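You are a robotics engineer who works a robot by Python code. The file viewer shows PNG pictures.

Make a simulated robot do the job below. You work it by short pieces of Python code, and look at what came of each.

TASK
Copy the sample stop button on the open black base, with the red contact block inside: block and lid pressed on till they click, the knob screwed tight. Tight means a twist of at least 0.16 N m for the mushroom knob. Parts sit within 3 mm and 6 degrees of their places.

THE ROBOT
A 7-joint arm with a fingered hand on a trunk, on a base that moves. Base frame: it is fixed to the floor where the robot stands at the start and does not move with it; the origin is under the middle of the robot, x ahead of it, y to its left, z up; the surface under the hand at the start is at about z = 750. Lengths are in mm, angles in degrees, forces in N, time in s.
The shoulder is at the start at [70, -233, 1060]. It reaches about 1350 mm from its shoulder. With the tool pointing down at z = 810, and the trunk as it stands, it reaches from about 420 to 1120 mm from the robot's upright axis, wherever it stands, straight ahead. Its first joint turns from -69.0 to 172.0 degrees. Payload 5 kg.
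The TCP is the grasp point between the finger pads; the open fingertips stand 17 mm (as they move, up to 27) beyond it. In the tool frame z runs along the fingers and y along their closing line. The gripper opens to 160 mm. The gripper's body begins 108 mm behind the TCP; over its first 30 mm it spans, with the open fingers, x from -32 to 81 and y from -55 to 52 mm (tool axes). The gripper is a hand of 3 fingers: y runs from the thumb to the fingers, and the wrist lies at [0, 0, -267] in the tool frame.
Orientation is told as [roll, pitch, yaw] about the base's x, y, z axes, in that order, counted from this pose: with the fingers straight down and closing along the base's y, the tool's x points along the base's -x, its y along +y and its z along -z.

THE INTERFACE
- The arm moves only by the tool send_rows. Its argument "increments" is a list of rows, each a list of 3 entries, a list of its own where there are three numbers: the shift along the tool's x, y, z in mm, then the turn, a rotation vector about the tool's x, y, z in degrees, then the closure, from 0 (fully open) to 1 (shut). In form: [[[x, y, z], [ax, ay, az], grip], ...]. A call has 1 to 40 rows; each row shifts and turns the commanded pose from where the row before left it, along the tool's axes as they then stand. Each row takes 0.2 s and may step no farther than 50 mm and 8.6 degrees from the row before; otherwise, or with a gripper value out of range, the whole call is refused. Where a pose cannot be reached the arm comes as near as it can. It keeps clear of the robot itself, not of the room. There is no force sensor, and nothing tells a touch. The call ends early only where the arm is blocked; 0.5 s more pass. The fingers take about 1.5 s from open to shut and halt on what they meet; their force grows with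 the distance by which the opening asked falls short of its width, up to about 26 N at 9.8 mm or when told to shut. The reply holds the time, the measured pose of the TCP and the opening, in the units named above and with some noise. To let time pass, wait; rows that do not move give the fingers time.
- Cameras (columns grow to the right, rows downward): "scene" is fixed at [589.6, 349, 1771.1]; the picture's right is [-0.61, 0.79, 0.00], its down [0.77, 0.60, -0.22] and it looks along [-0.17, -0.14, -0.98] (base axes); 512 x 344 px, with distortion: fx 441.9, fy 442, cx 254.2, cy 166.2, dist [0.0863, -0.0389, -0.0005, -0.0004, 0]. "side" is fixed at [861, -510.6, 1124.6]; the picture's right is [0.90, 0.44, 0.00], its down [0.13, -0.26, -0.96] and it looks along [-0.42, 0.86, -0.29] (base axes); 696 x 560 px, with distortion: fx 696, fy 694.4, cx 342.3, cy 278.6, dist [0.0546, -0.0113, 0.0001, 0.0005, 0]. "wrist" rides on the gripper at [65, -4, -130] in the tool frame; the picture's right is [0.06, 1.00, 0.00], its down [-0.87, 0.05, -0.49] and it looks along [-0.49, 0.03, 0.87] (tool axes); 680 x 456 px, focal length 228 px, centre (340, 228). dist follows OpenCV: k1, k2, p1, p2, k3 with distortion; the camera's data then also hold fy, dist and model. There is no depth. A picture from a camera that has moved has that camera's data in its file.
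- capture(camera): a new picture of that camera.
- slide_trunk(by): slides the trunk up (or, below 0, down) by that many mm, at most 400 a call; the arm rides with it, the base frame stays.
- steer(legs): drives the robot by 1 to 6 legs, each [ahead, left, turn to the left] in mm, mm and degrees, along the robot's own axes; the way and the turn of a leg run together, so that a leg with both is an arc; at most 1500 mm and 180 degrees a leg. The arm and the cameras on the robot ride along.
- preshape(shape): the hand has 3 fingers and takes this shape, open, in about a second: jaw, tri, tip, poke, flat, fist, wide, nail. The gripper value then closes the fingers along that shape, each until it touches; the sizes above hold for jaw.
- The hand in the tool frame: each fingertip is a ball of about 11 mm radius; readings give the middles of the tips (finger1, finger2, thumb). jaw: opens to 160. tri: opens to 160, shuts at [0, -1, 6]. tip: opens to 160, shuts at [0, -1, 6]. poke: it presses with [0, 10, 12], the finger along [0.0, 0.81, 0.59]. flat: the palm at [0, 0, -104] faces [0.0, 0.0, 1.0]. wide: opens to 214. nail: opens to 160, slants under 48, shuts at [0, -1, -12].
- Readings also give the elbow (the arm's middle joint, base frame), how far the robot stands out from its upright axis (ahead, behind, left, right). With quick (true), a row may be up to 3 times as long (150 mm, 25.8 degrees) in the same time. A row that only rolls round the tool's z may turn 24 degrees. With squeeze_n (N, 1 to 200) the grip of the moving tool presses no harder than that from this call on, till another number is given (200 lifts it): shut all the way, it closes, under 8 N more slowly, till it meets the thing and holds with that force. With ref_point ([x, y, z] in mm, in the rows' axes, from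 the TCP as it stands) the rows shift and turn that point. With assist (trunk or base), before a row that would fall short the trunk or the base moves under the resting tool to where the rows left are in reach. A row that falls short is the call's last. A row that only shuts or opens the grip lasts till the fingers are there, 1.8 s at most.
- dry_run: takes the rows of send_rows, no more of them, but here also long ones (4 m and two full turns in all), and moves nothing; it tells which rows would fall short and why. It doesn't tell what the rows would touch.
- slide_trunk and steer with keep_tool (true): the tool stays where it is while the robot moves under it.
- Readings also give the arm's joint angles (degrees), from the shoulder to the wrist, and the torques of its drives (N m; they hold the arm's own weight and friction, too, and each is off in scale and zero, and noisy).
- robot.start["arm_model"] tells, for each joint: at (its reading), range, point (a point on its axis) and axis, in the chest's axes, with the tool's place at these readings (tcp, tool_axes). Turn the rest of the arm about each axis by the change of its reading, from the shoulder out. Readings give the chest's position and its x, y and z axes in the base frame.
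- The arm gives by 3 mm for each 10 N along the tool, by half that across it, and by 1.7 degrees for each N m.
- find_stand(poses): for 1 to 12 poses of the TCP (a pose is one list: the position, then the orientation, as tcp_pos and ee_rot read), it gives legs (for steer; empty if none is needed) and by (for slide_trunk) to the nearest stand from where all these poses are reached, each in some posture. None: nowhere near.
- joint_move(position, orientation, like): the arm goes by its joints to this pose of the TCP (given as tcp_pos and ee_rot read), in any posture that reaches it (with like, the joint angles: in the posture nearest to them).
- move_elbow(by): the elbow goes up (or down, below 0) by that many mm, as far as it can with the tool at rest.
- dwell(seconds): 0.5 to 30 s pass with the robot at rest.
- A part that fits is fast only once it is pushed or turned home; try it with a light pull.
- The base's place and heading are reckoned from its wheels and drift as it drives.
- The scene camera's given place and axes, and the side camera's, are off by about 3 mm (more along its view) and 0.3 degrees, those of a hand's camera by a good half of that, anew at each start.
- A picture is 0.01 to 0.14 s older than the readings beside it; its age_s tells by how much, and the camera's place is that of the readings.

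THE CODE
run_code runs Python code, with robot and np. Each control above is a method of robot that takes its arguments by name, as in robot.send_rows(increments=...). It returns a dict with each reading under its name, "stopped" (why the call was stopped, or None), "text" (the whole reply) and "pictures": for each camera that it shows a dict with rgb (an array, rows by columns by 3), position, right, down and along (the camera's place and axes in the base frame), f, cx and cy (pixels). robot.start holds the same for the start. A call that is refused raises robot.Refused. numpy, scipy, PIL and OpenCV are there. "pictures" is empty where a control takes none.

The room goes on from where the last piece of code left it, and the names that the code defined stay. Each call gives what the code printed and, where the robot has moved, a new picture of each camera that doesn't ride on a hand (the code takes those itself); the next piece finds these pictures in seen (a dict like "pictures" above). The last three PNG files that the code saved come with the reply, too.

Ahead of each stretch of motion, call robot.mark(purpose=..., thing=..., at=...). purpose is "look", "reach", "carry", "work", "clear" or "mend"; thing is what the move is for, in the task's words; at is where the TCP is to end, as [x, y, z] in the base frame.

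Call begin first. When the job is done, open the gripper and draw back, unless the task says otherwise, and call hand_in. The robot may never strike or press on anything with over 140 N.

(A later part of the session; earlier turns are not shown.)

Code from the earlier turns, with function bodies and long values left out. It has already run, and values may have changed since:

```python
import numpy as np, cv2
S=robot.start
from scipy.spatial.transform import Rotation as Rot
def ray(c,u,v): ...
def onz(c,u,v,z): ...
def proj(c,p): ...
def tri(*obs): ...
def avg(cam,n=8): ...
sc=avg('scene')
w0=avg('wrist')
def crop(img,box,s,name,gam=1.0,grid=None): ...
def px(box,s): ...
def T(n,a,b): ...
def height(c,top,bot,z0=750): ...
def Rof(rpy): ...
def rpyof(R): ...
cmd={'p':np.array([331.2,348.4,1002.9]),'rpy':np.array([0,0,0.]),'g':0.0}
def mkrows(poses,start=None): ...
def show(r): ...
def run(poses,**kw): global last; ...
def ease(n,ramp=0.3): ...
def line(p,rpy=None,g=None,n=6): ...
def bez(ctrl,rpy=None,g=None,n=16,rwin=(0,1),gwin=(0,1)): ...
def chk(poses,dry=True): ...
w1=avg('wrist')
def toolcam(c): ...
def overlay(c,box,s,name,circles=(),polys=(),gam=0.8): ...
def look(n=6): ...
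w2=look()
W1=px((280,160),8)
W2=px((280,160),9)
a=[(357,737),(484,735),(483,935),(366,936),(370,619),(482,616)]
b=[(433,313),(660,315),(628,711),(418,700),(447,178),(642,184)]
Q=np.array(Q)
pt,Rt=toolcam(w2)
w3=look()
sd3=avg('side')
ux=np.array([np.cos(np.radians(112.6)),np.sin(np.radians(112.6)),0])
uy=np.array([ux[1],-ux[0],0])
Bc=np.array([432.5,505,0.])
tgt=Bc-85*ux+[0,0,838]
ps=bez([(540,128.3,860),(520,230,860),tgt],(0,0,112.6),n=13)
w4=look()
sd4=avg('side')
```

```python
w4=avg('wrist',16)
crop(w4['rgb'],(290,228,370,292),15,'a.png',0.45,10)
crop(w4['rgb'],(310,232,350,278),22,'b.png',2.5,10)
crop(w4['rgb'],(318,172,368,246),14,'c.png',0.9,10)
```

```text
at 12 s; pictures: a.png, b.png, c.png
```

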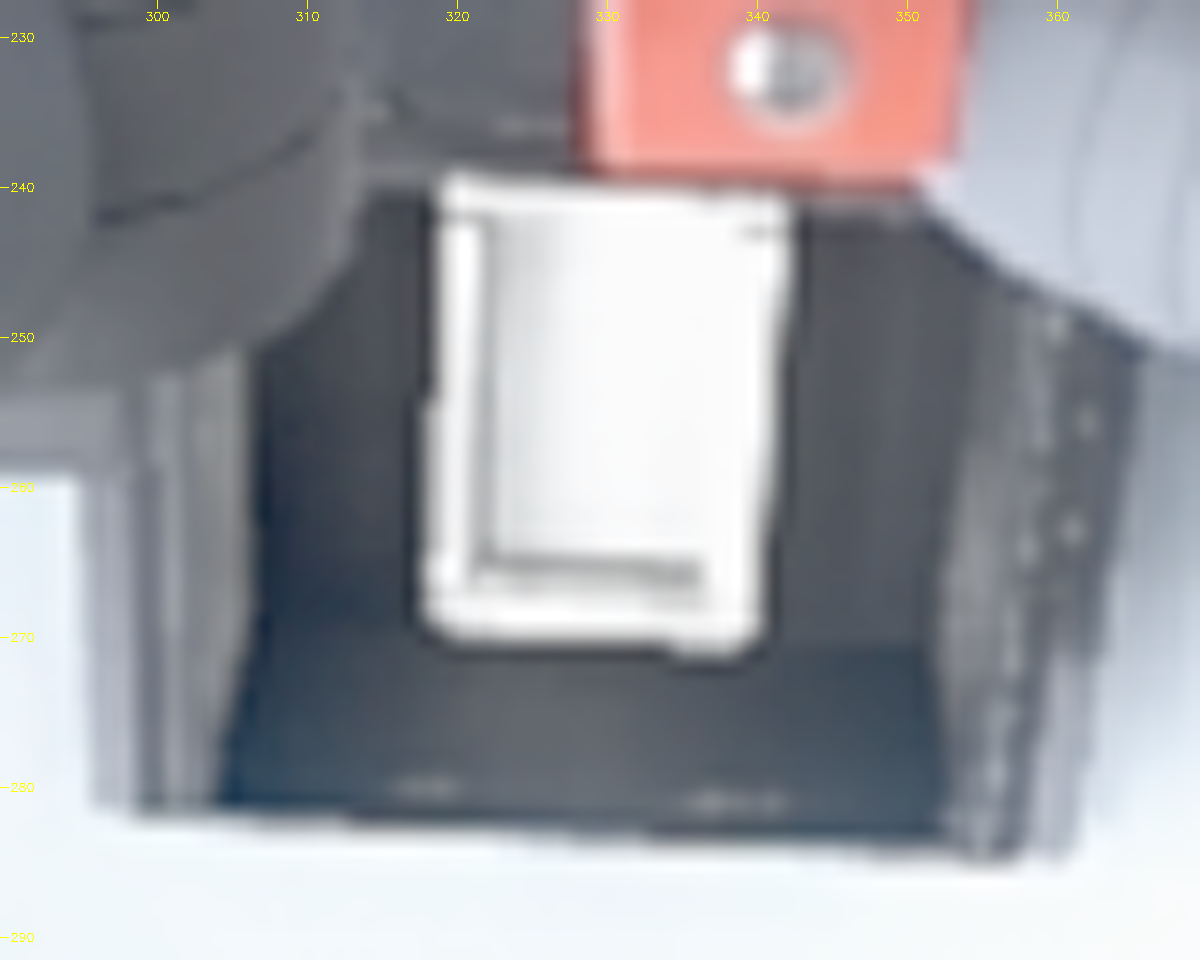

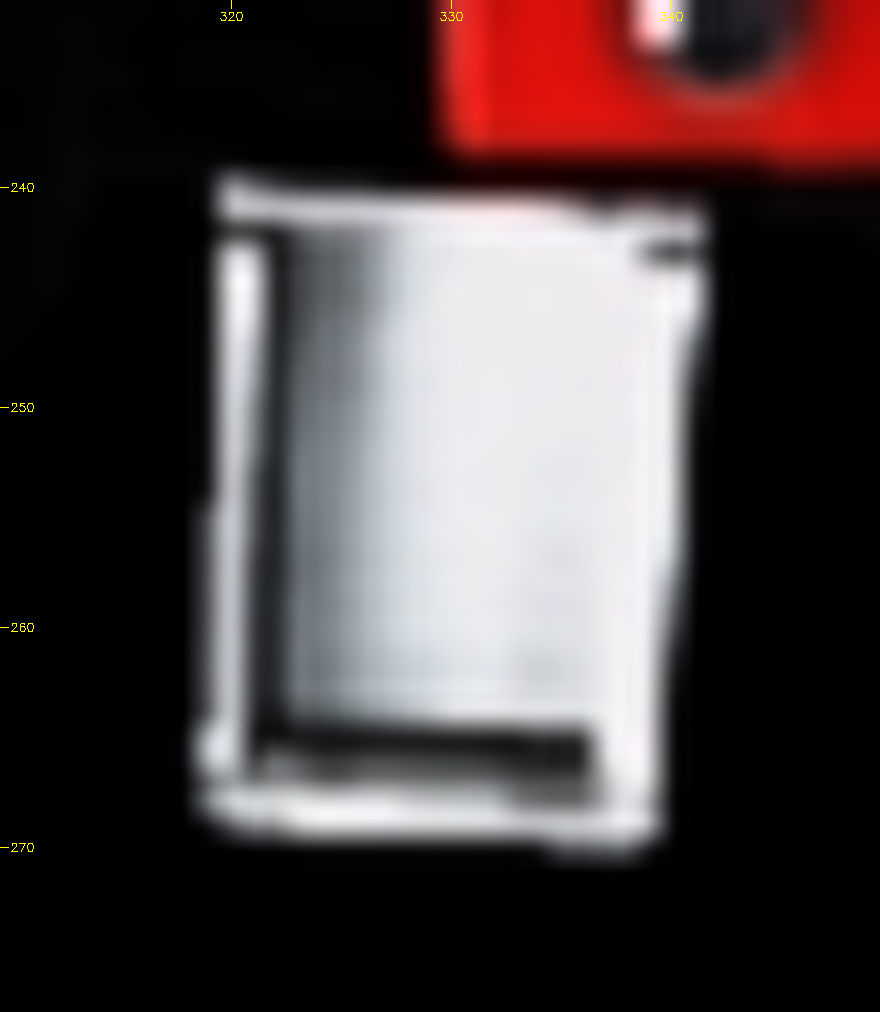

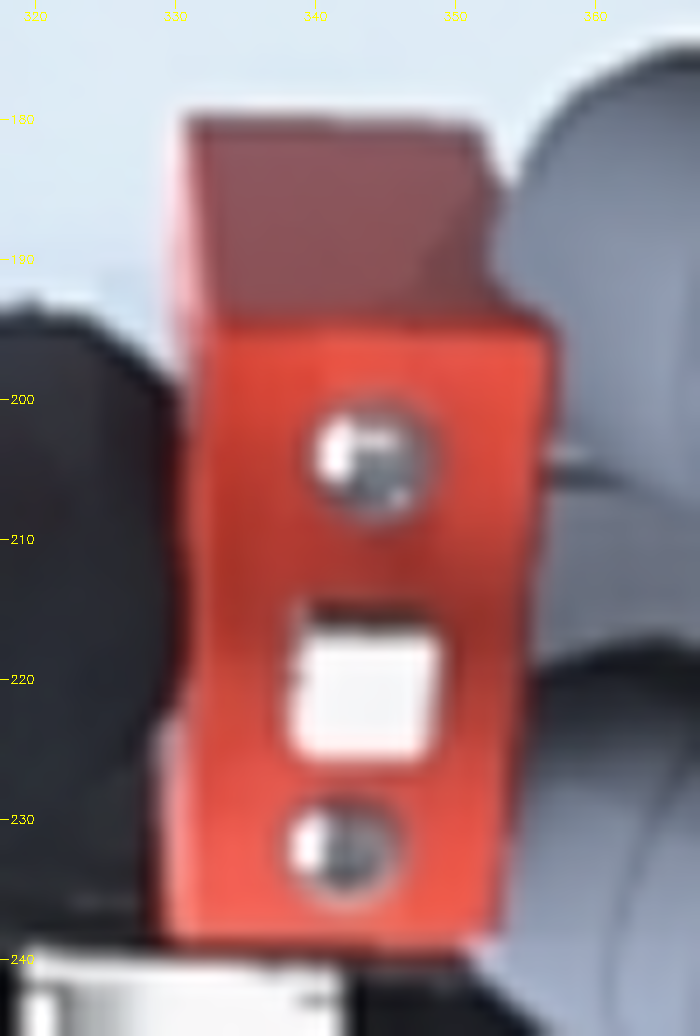

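```python
from scipy.optimize import least_squares
A4=px((290,228),15);W0=px((380,172),13)
def uv(p): 
    d=np.array(p)-Bc; return np.array([d@ux,d@uy,p[2]])
for n,a,b in(('c4',(440,178),(455,680)),('c3',(422,640),(753,600)),('c1',(795,200),(422,520)),('c2',(760,650),(735,432)),('sh far win',(92,808),(885,718)),('sh far rob',(1078,862),(833,290)),('rim far rob',(1020,868),(822,335))):
    p,e=tri((w4,*A4(*a)),(w0,*W0(*b)));print(n,uv(p),e)
for z in(768,770,772):
    q=np.array([uv(onz(w4,*A4(*a),z)) for a in((440,178),(795,200),(760,650),(422,640))]);print(z,q.round(1).tolist(),q.mean(0))
B4=px((310,232),22)
print('inner',[uv(onz(w4,*B4(*a),770)).round(1) for a in((265,228),(640,250),(595,800),(245,785))])
for z in (766,764,762,760):print('floor',z,[uv(onz(w4,*B4(*a),z)).round(1) for a in((288,715),(590,730))])
for z in(774,776,778):print('shoulder',z,[uv(onz(w4,*A4(*a),z)).round(1) for a in((92,808),(1078,862),(78,485),(1140,370))])
for z in(779,781):print('rim',z,[uv(onz(w4,*A4(*a),z)).round(1) for a in((130,820),(1020,868),(180,825),(965,860),(180,380))])
# block in hand
def incam(c):
    pt,Rt=toolcam(c);d=dict(c);d['position']=Rt.T@(c['position']-pt)
    for k in('right','down','along'):d[k]=Rt.T@c[k]
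    return d
ct=incam(w4)
C4=px((318,172),14)
L_,W_,H_=15.5,7.7,28.
mod=np.array([[L_,-W_,0],[L_,W_,0],[-L_,W_,0],[-L_,-W_,0],[L_,-W_,H_],[L_,W_,H_]])
def fitblk(c,obs,mod=mod):
    f=lambda x:(proj(c,mod@Rot.from_rotvec(x[3:],degrees=True).as_matrix().T+x[:3])-obs).ravel()
    s=least_squares(f,np.zeros(6));print('pose',s.x,'res',np.abs(s.fun).max(),'bottom',s.x[:3]+Rot.from_rotvec(s.x[3:],degrees=True).apply([0,0,H_]));return s.x
fitblk(incam(w2),np.array([W2(*p) for p in [(433,313),(660,315),(628,711),(418,700),(447,178),(642,184)]]))
xb=fitblk(ct,np.array([C4(*p) for p in[(213,322),(558,328),(495,952),(178,945),(182,115),(482,124)]]))
```

```text
c4 [-19.4   16.3  765.71] [0.5, 0.5]
c3 [ 21.83  16.97 766.22] [0.6, 0.6]
c1 [-18.81  -9.04 764.62] [0.9, 0.9]
c2 [ 23.06  -8.71 764.44] [0.3, 0.3]
sh far win [ 37.05  41.44 768.58] [1.6, 1.6]
sh far rob [ 32.75 -32.6  777.1 ] [0.8, 0.8]
rim far rob [ 30.15 -28.05 780.15] [0.3, 0.3]
768 [[-20.4, 16.4, 768.0], [-20.1, -8.4, 768.0], [20.4, -8.4, 768.0], [20.9, 17.2, 768.0]] [  0.22   4.22 768.  ]
770 [[-21.7, 16.3, 770.0], [-21.3, -8.3, 770.0], [18.7, -8.3, 770.0], [19.3, 17.1, 770.0]] [ -1.26   4.19 770.  ]
772 [[-23.0, 16.1, 772.0], [-22.6, -8.2, 772.0], [17.1, -8.1, 772.0], [17.6, 16.9, 772.0]] [ -2.73   4.17 772.  ]
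inner [array([-18.8,  13.4, 770. ]), array([-18.6,  -4.4, 770. ]), array([ 14.7,  -4. , 770. ]), array([ 14.8,  13.8, 770. ])]
floor 766 [array([ 13.4,  11.9, 766. ]), array([ 13.5,  -3.6, 766. ])]
floor 764 [array([ 15.,  12., 764.]), array([ 15. ,  -3.6, 764. ])]
floor 762 [array([ 16.6,  12.1, 762. ]), array([ 16.6,  -3.7, 762. ])]
floor 760 [array([ 18.2,  12.2, 760. ]), array([ 18.2,  -3.8, 760. ])]
shoulder 774 [array([ 33.7,  41.5, 774. ]), array([ 34.7, -33.6, 774. ]), array([  3.2,  41.4, 774. ]), array([-11.3, -33.1, 774. ])]
shoulder 776 [array([ 31.8,  41.1, 776. ]), array([ 32.8, -33.2, 776. ]), array([  1.6,  41. , 776. ]), array([-12.7, -32.7, 776. ])]
shoulder 778 [array([ 29.9,  40.7, 778. ]), array([ 31. , -32.8, 778. ]), array([  0.1,  40.6, 778. ]), array([-14.1, -32.3, 778. ])]
rim 779 [array([ 30. ,  37.7, 779. ]), array([ 30.9, -28.4, 779. ]), array([ 30.3,  34. , 779. ]), array([ 30.3, -24.2, 779. ]), array([-10.1,  33.1, 779. ])]
rim 781 [array([ 28.1,  37.3, 781. ]), array([ 29. , -28.1, 781. ]), array([ 28.4,  33.7, 781. ]), array([ 28.4, -24. , 781. ]), array([-11.5,  32.8, 781. ])]
pose [-0.14 -0.82 -0.41  0.31  0.6  -0.68] res 0.4858351283392608 bottom [ 0.15 -0.97 27.59]
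pose [ 0.4   1.92 -2.23  4.5  -0.1   0.01] res 0.5571127706282368 bottom [ 0.35 -0.28 25.68]
at 12 s; pictures: none, as the robot has not moved
```

```python
Cc=Bc+0.6*ux+4.3*uy
off=np.array([-2.3,0.2,1.9])   # cam-tcp minus commanded, near the base
bb=np.array([0.3,-0.1,27.0])
rp=np.array([3.5,0,112.8])
def tcp_for(pt,rpy,loc): return np.array(pt)-Rof(rpy)@loc-off
t1=tcp_for(Cc+[0,0,777],rp,bb);print(t1)
robot.mark(purpose='carry',thing='red contact block',at=(t1-[0,0,15]).tolist())
ps=bez([t1-15*ux+[0,0,36],t1+[0,0,30],t1],rp,n=8)
chk(ps,False);r=run(ps)
w5=look(12);sd5=avg('side')
crop(w5['rgb'],(270,115,420,265),7,'a.png',0.55,10)
crop(w5['rgb'],(310,155,375,205),18,'b.png',1,10)
crop(sd5['rgb'],(345,240,425,315),12,'c.png',0.6,10)
```

```text
[439.85 507.88 802.06]
8 rows max 16.752242834916167 0.5559063320380512
t 13.0 stop None tcp [457.6, 447.7, 840.3] [0.5, 0.0, 112.5] w 14.0 | cmd [439.85 507.88 802.06] [  3.5   0.  112.8]
 tips [[14.7, 18.2, 4.9], [-14.9, 18.3, 5.4], [0.8, -14.6, 3.9]] 
 q [114.4, -23.5, -92.6, 88.3, -77.9, 22.9, 1.3] 
 tq [56.47, 12.57, 18.23, -2.86, -0.83, -0.26, -0.5] chest [3.7, 1.0, 1059.3] elbow [526.7, 25.6, 1264.2]
cam-tcp [454.87 447.   840.01] [  0.52  -0.06 112.52] err [ 15.02 -60.88  37.96] [-2.98 -0.06 -0.28]
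at 13 s; pictures: scene, side, a.png, b.png, c.png
```

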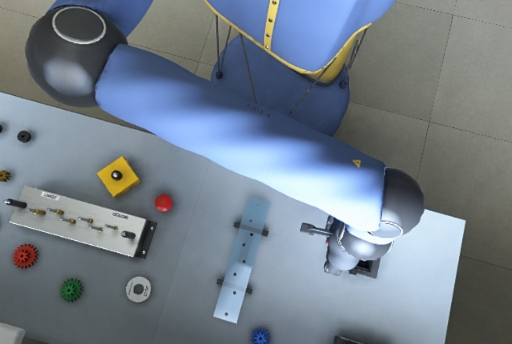

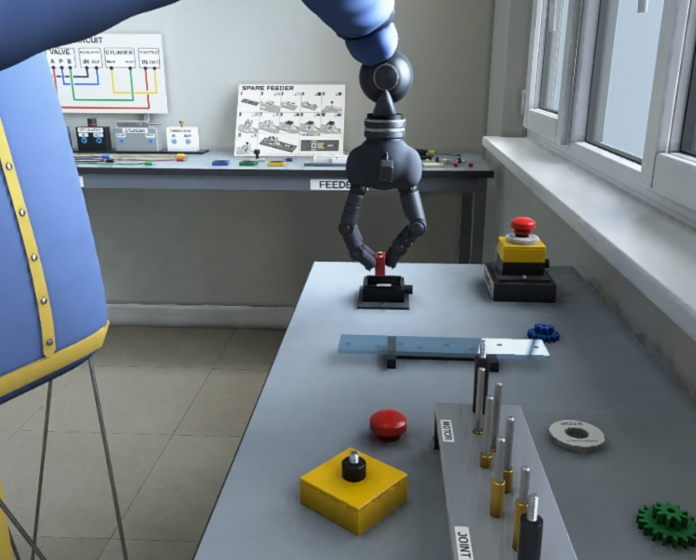

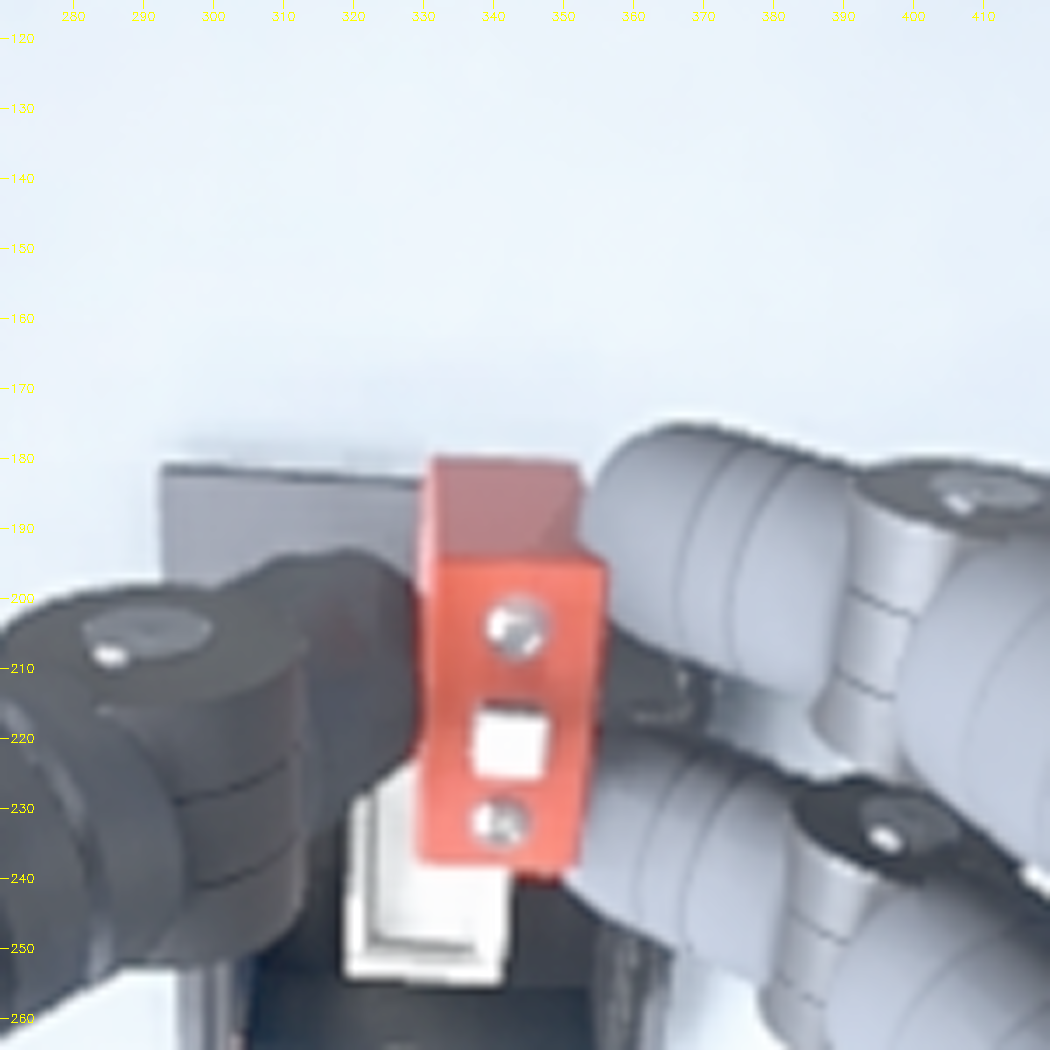

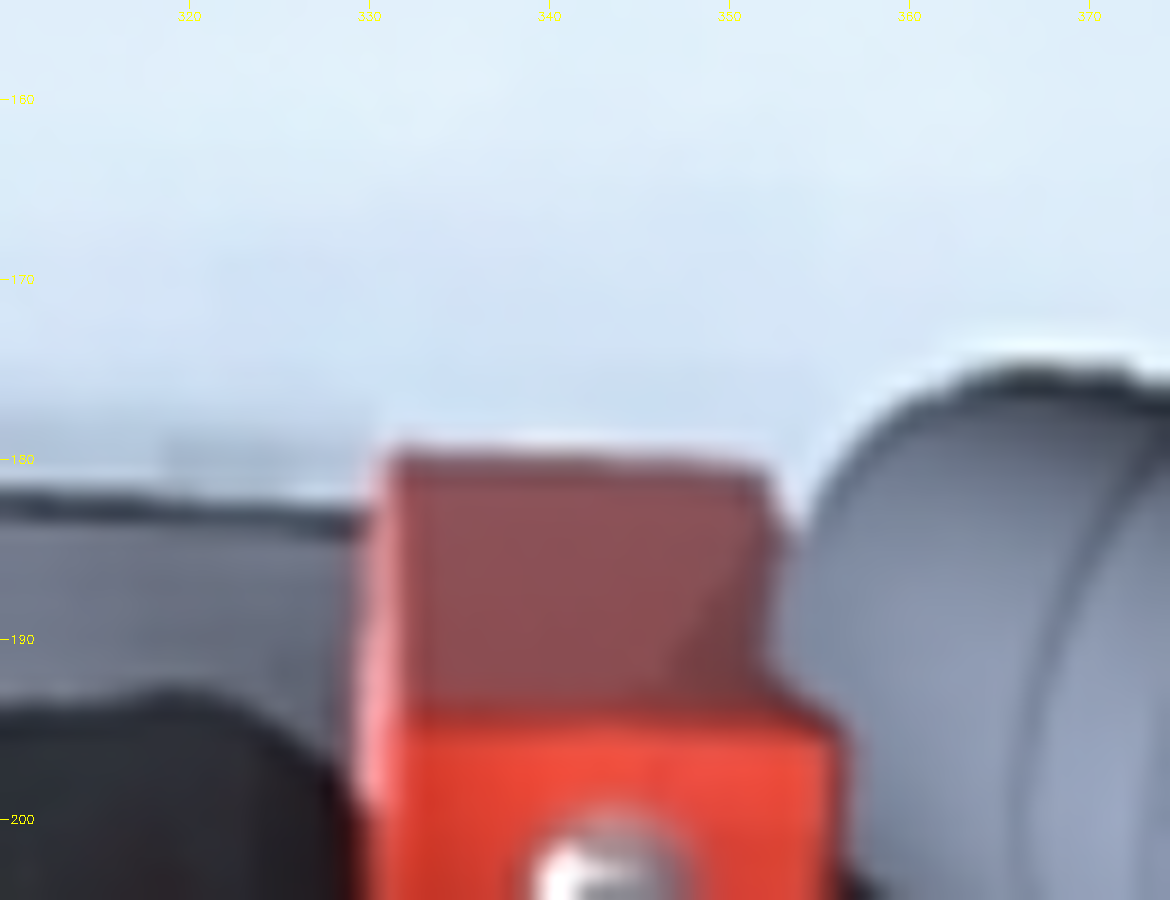

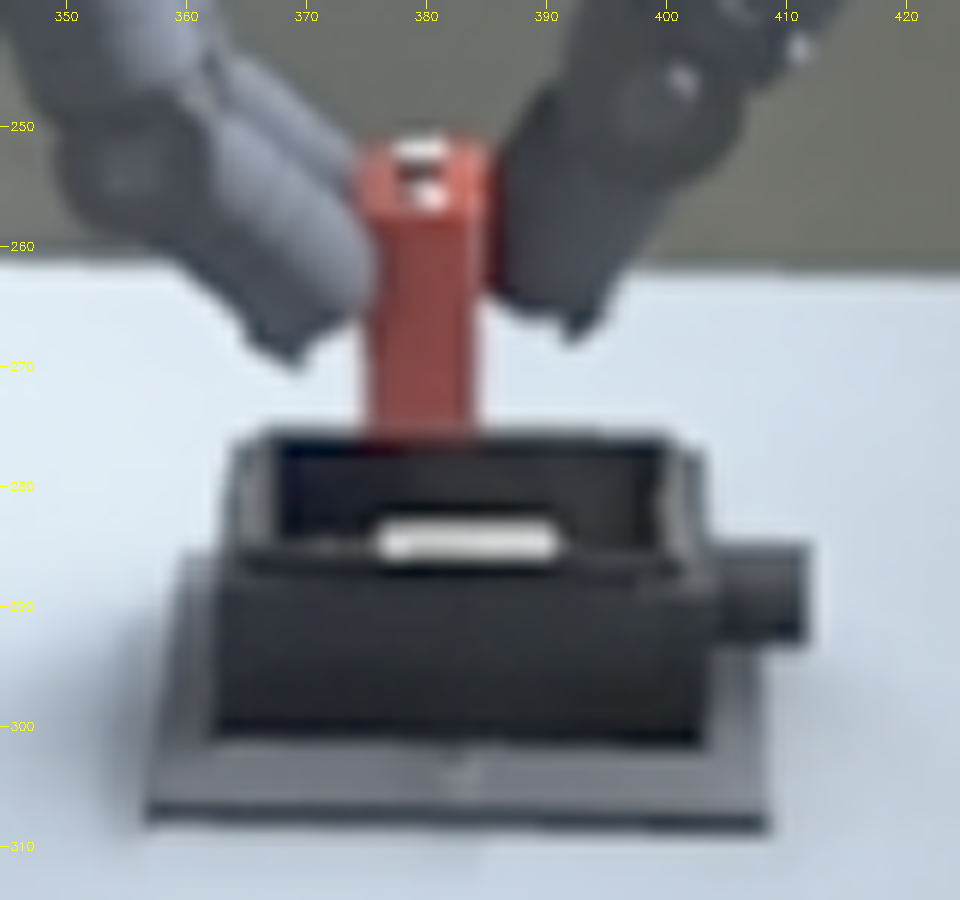

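```python
print(r['text'])
print({k:r[k] for k in r if k not in('pictures','text')})
for poses in ([[440,508,800,3.5,0,112.8]],[[440,508,790,0,0,112.8],[440,508,860,0,0,112.8],[630,-20,770,0,0,75],[780,160,765,0,0,112],[610,98,770,0,0,200]],
  [[440,508,790,0,0,112.8],[440,508,860,0,0,112.8],[440,508,840,0,0,0],[440,508,840,0,0,-90],[440,508,840,0,0,200]]):
    print(robot.find_stand(poses=poses)['text'])
```

```text
clock: 13.0
tcp_pos: [457.6, 447.7, 840.3]
ee_rot: [0.5, 0.0, 112.5]
grip_width: 14.0
shape: jaw
fingertips: [[14.7, 18.2, 4.9], [-14.9, 18.3, 5.4], [0.8, -14.6, 3.9]]
joint angles: [114.4, -23.5, -92.6, 88.3, -77.9, 22.9, 1.3]
joint torques: [56.47, 12.57, 18.23, -2.86, -0.83, -0.26, -0.5]
elbow: [526.7, 25.6, 1264.2]
out of reach, approached as far as the arm can: row 3 (row 3: joint 2 at its end (1 is at the shoulder); short by 14.0 mm and 1.0 degrees)
joints allow a turn about the tool's z of: [170.0, -170.0]
trunk travel left (down, up): [-450.0, 490.0]
robot x, y, heading: [-0.3, 0.6, 0.0]
stands out: [625.0, 280.0, 503.0, 323.0]
chest position: [3.7, 1.0, 1059.3]
chest axes: [[1.0, 0.0, -0.0035], [0.0, 1.0, -0.0008], [0.0035, 0.0008, 1.0]]
{'stopped': None, 'clock': 13.0, 'tcp_pos': [457.6, 447.7, 840.3], 'ee_rot': [0.5, 0.0, 112.5], 'grip_width': 14.0, 'shape': 'jaw', 'fingertips': [[14.7, 18.2, 4.9], [-14.9, 18.3, 5.4], [0.8, -14.6, 3.9]], 'joint angles': [114.4, -23.5, -92.6, 88.3, -77.9, 22.9, 1.3], 'joint torques': [56.47, 12.57, 18.23, -2.86, -0.83, -0.26, -0.5], 'elbow': [526.7, 25.6, 1264.2], 'out of reach, approached as far as the arm can': 'row 3 (row 3: joint 2 at its end (1 is at the shoulder); short by 14.0 mm and 1.0 degrees)', "joints allow a turn about the tool's z of": [170.0, -170.0], 'trunk travel left (down, up)': [-450.0, 490.0],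 'robot x, y, heading': [-0.3, 0.6, 0.0], 'stands out': [625.0, 280.0, 503.0, 323.0], 'chest position': [3.7, 1.0, 1059.3], 'chest axes': [[1.0, 0.0, -0.0035], [0.0, 1.0, -0.0008], [0.0035, 0.0008, 1.0]]}
legs: [[0.0, 75.0, 0.0]]
by: 0.0
legs: [[0.0, 75.0, 0.0]]
by: 0.0
legs: [[0.0, 0.0, 15.0]]
by: 0.0
at 13 s; pictures: scene, side
```

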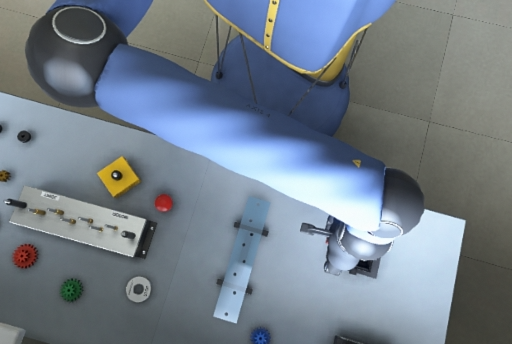

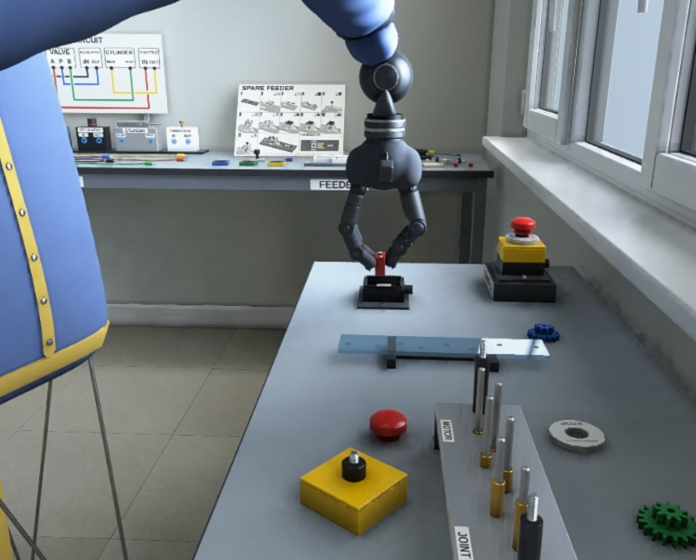

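```python
AM=S['arm_model'];q0=np.array(AM['at']);RG=np.array(AM['range']);PT=np.array(AM['point']);AX=np.array(AM['axis']);AX/=np.linalg.norm(AX,axis=1)[:,None]
TA=np.array(AM['tool_axes']).T
def fk(q):
    R=np.eye(3);t=np.zeros(3)
    for i in range(7):
        Ri=Rot.from_rotvec(AX[i]*np.radians(q[i]-q0[i])).as_matrix()
        t=t+R@(PT[i]-Ri@PT[i]);R=R@Ri
    return R@np.array(AM['tcp'])+t,R@TA
print(fk(r['joint angles'])[0]+r['chest position'],r['tcp_pos'])
mid=RG.mean(1);half=(RG[:,1]-RG[:,0])/2
def ik(p,rpy,stand,qs):
    x,y,h=stand;Rz=Rot.from_euler('z',h,degrees=True).as_matrix()
    pc=Rz.T@(np.array(p)-[x,y,1059])-[6,0,0];Rc=Rz.T@Rof(rpy)
    def f(q):
        a,R=fk(q);return np.r_[a-pc,5*Rot.from_matrix(R@Rc.T).as_rotvec(degrees=True),0.3*((q-mid)/half)**3]
    s=least_squares(f,np.clip(qs,RG[:,0]+1,RG[:,1]-1),bounds=(RG[:,0],RG[:,1]));return s.x,np.linalg.norm(s.fun[:6])
ring=onz(sc,137.5,288.3,757.5)+[6,-3,0];print('ring',ring)
for st in((0,0,15),(0,0,22.6),(0,0,30),(-30,75,22.6),(-55,130,22.6)):
    print(st)
    for n,p,y in(('base',(438,508,790),112),('baseup',(438,508,900),112),('lid',(630,-20,770),75),('ring',(ring[0],ring[1],765),112),('knob',(612,96,770),112)):
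        q,e=ik(p,(0,0,y),st,np.array([120,0,-100,100,-60,25,5.]));print('  ',n,q.round(0),round(e,1))
```

```text
[455.63 447.38 844.47] [457.6, 447.7, 840.3]
ring [788.34 172.28 757.5 ]
(0, 0, 15)
   base [ 119.  -17. -108.   92.  -62.   27.   15.] 0.0
   baseup [ 129.  -16. -107.   91.  -60.   37.   14.] 0.0
   lid [ 122.   39. -122.  128.  -67.   13.   24.] 0.0
   ring [ 115.   17. -122.   95.  -64.   22.  -22.] 0.0
   knob [ 120.   26. -119.  123.  -63.   15.   -3.] 0.0
(0, 0, 22.6)
   base [ 119.  -10. -111.   97.  -61.   25.   18.] 0.0
   baseup [ 128.   -9. -109.   95.  -60.   36.   18.] 0.0
   lid [ 124.   49. -124.  132.  -70.   11.   26.] 0.0
   ring [ 117.   27. -124.  100.  -66.   20.  -20.] 0.0
   knob [ 121.   35. -121.  127.  -66.   13.   -1.] 0.0
(0, 0, 30)
   base [ 119.   -2. -113.  101.  -61.   24.   22.] 0.0
   baseup [ 128.   -1. -112.  100.  -60.   34.   21.] 0.0
   lid [ 127.   59. -126.  135.  -75.   10.   27.] 0.0
   ring [ 118.   37. -125.  104.  -68.   18.  -18.] 0.0
   knob [ 123.   44. -123.  131.  -68.   12.    0.] 0.0
(-30, 75, 22.6)
   base [ 119.   -2. -112.  105.  -60.   23.   18.] 0.0
   baseup [ 129.   -1. -110.  104.  -60.   33.   18.] 0.0
   lid [ 126.   58. -127.  130.  -74.   11.   16.] 0.0
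   ring [ 117.   34. -125.  101.  -67.   19.  -26.] 0.0
   knob [ 122.   44. -123.  128.  -69.   12.  -10.] 0.0
(-55, 130, 22.6)
   base [ 120.    4. -113.  111.  -60.   21.   17.] 0.0
   baseup [ 129.    5. -111.  110.  -60.   32.   16.] 0.0
   lid [ 128.   64. -129.  128.  -78.   11.    7.] 0.0
   ring [ 118.   38. -126.  100.  -69.   18.  -32.] 0.0
   knob [ 124.   50. -125.  127.  -71.   12.  -17.] 0.0
at 13 s; pictures: none, as the robot has not moved
```

```python
robot.mark(purpose='carry',thing='red contact block',at=[440,508,802])
r=robot.steer(legs=[[0,0,23]],keep_tool=True);last=r
print(r['text'])
cmd['p']=np.array(r['tcp_pos']);cmd['rpy']=np.array(r['ee_rot'])
w6=look(12);sd6=avg('side')
crop(w6['rgb'],(270,150,420,290),7,'a.png',0.55,10)
crop(sd6['rgb'],(345,240,425,315),12,'c.png',0.6,10)
```

```text
clock: 16.9
tcp_pos: [456.0, 445.9, 841.1]
ee_rot: [0.9, -0.2, 112.9]
grip_width: 14.1
shape: jaw
fingertips: [[14.7, 18.2, 4.9], [-14.7, 18.4, 4.6], [0.8, -14.6, 3.9]]
joint angles: [110.1, 0.0, -94.9, 101.6, -80.8, 19.3, 12.4]
joint torques: [69.89, 4.61, 20.05, -1.85, -0.86, -0.21, -0.45]
elbow: [628.4, 54.1, 1250.8]
trunk travel left (down, up): [-450.0, 490.0]
robot x, y, heading: [1.0, -1.3, 23.1]
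stands out: [689.0, 280.0, 282.0, 304.0]
chest position: [5.0, 1.5, 1058.7]
chest axes: [[0.9201, 0.3916, -0.0046], [-0.3916, 0.9202, 0.0009], [0.0046, 0.0009, 1.0]]
cam-tcp [456.77 446.71 840.65] [  0.84  -0.24 112.89] err [ 0.77  0.81 -0.45] [-0.06 -0.04 -0.01]
at 17 s; pictures: scene, side, a.png, c.png
```

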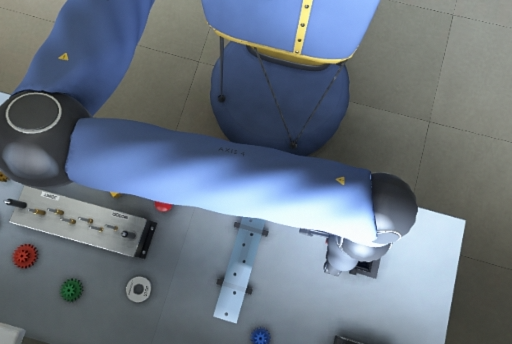

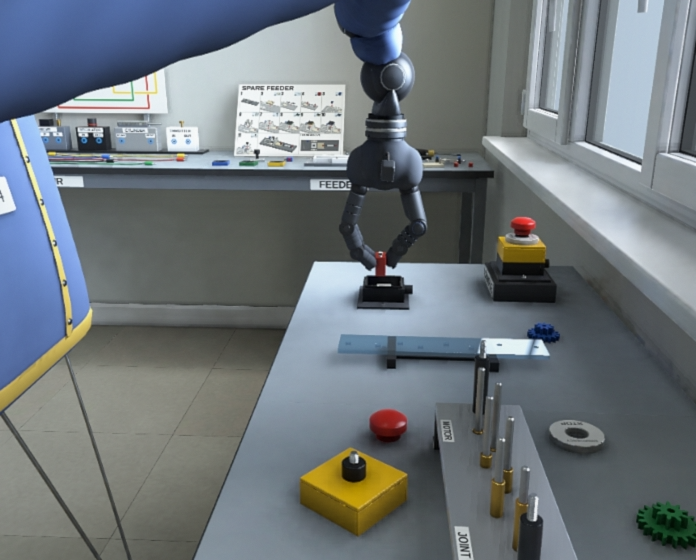

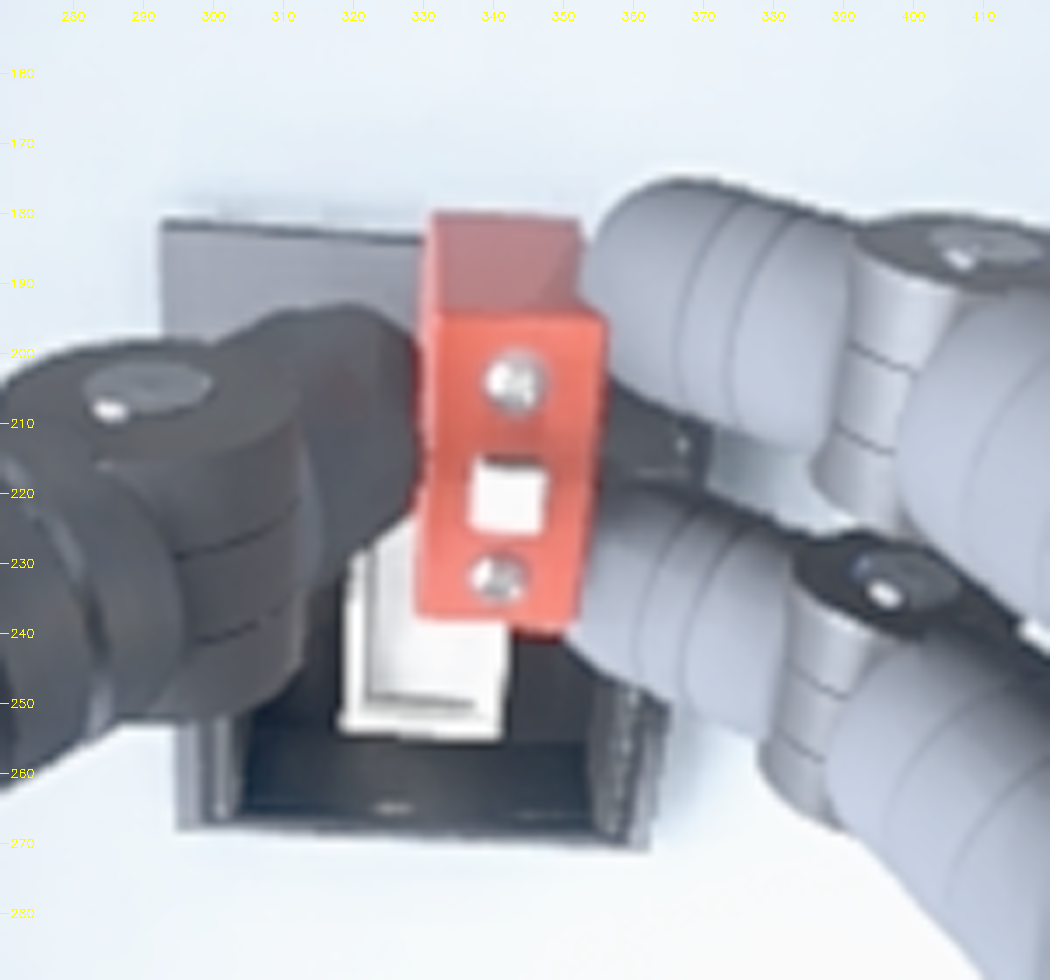

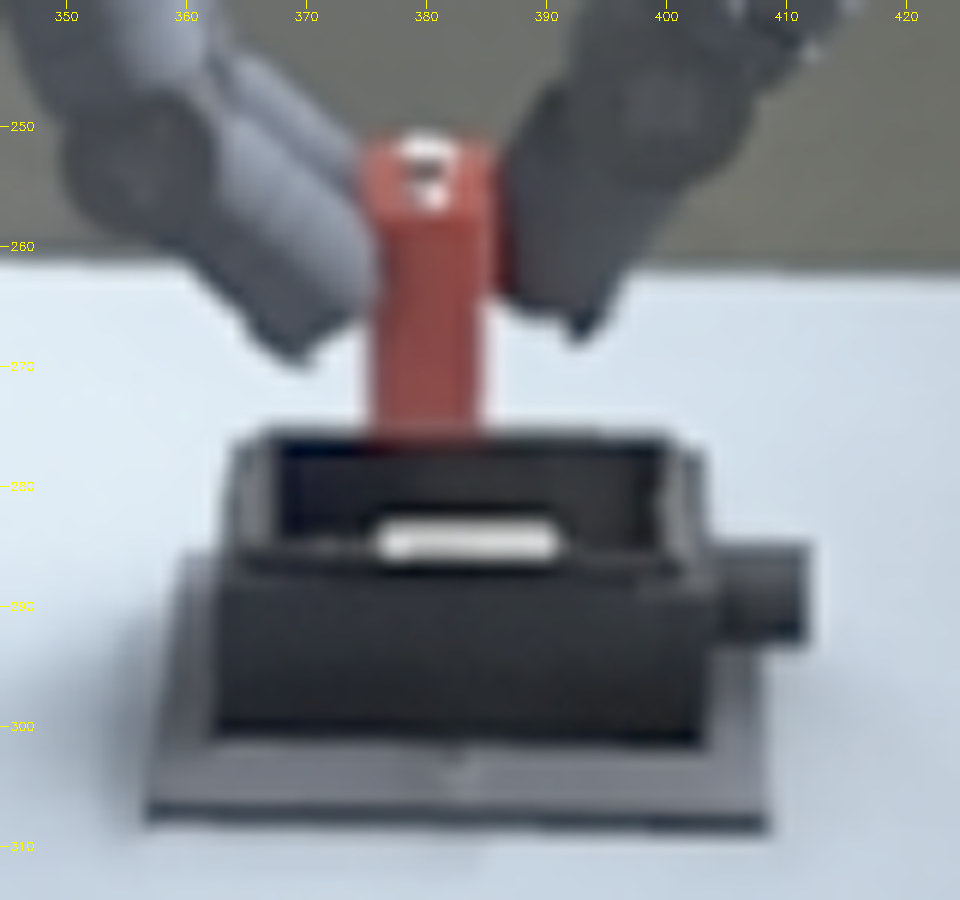

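```python
A6=px((270,150),7)
print('plate',[uv(onz(w6,*A6(*a),752.5)).round(1) for a in((160,226),(178,830),(650,851))])
print('cradle',[uv(onz(w6,*A6(*a),768)).round(1) for a in((339,733),(500,742),(346,560),(510,630))])
print('cradle5',[uv(onz(w5,*px((270,115),7)(*a),768)).round(1) for a in((343,978),(501,986))])
print(tri((w4,*A4(92,808)),(w6,*A6(178,830))),tri((w4,*A4(1078,862)),(w6,*A6(650,851))))
crop(w6['rgb'],(318,172,368,246),14,'c.png',0.9,10)
off=np.array([0.,0,0]);cmd['p']=np.array([456.4,446.3,840.8]);cmd['rpy']=np.array([0.85,-0.2,112.9])
rp=np.array([2.5,0,112.8]);t1=tcp_for(Cc+[0,0,777],rp,bb);print(t1)
ps=bez([t1-15*ux+[0,0,36],t1+[0,0,30],t1],rp,n=7)
chk(ps+[(t1-[0,0,25],rp,1)])
```

```text
plate [array([-54.2,  45.2, 752.5]), array([ 54.4,  45.8, 752.5]), array([ 54.4, -36.8, 752.5])]
cradle [array([ 20.5,  17.5, 768. ]), array([ 20.8,  -7.7, 768. ]), array([-10.7,  17.1, 768. ]), array([ -0. ,  -7.7, 768. ])]
cradle5 [array([ 20.6,  16.1, 768. ]), array([ 20.7,  -8.5, 768. ])]
(array([452.88, 578.71, 745.53]), [0.1, 0.1]) (array([378.03, 539.98, 754.09]), [0.3, 0.3])
[437.12 507.9  803.98]
8 rows max 24.999773518974127 0.3009252066544111
every row is in reach
fingertips at the last pose, as now bent (base frame): [[426.0, 488.0, 774.0], [415.0, 516.0, 774.0], [451.0, 515.0, 774.0]]
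at 17 s; pictures: scene, side, c.png
```

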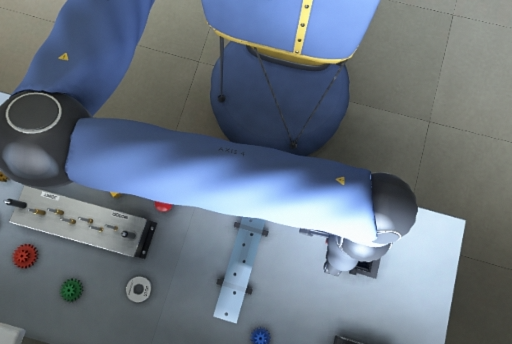

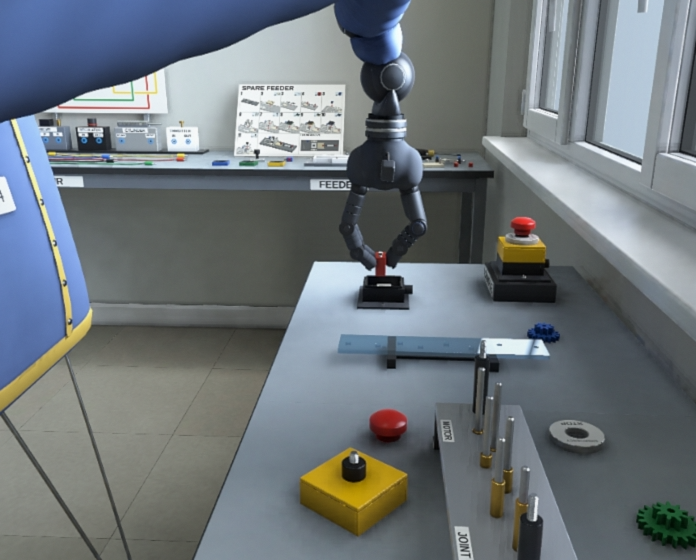

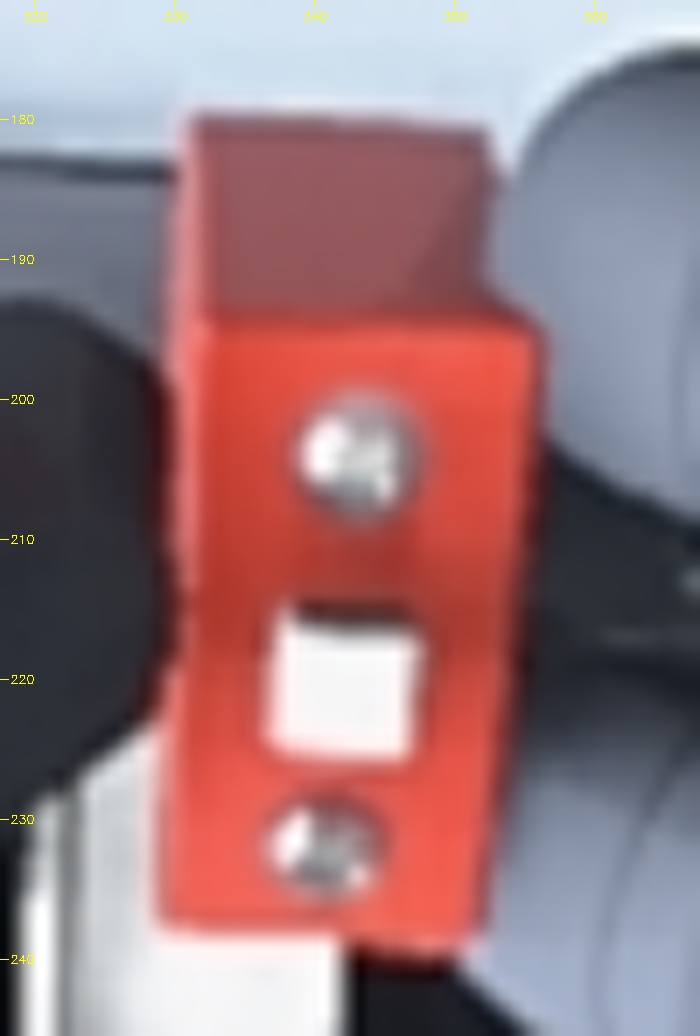

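```python
def run(poses,**kw):
    global last
    rows=mkrows(poses)
    d=robot.dry_run(increments=rows)['text']
    if not d.startswith('every row is in reach'):
        print('DRY RUN:',d); raise RuntimeError('not in reach')
    r=robot.send_rows(increments=rows,**kw)
    cmd['p']=np.array(poses[-1][0],float);cmd['rpy']=np.array(poses[-1][1],float);cmd['g']=poses[-1][2]
    last=r;show(r)
    for k in r:
        if k.startswith(('out of','blocked','joints allow')): print(k,r[k])
    return r
Cc=Bc+0.2*ux+4.5*uy
bb=np.array([0.3,0.2,27.0]);rp=np.array([2.2,0,112.9]);t1=tcp_for(Cc+[0,0,777],rp,bb);print(t1)
robot.mark(purpose='carry',thing='red contact block',at=(t1-[0,0,15]).tolist())
ps=bez([t1-15*ux+[0,0,36],t1+[0,0,30],t1],rp,n=7)
r=run(ps)
w7=look(12);sd7=avg('side')
crop(w7['rgb'],(270,100,420,250),7,'a.png',0.55,10)
crop(w7['rgb'],(310,155,375,205),18,'b.png',1,10)
crop(sd7['rgb'],(345,240,425,315),12,'c.png',0.6,10)
```

```text
[437.6  507.67 803.97]
t 19.3 stop None tcp [437.9, 510.1, 804.1] [2.0, 0.1, 113.0] w 14.1 | cmd [437.6  507.67 803.97] [  2.2   0.  112.9]
 tips [[14.7, 18.2, 4.9], [-14.1, 17.2, 5.7], [0.8, -14.6, 3.9]] 
 q [114.8, -8.0, -105.2, 94.6, -68.8, 24.7, 13.8] 
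 tq [68.43, 8.16, 18.69, -2.96, -0.85, -0.31, -0.47] chest [5.2, 0.6, 1060.9] elbow [574.2, 117.7, 1285.2]
joints allow a turn about the tool's z of [160.0, -180.0]
cam-tcp [437.48 509.34 801.84] [  2.04   0.08 112.97] err [-0.12  1.66 -2.13] [-0.16  0.08  0.07]
at 19 s; pictures: scene, side, a.png, b.png, c.png
```

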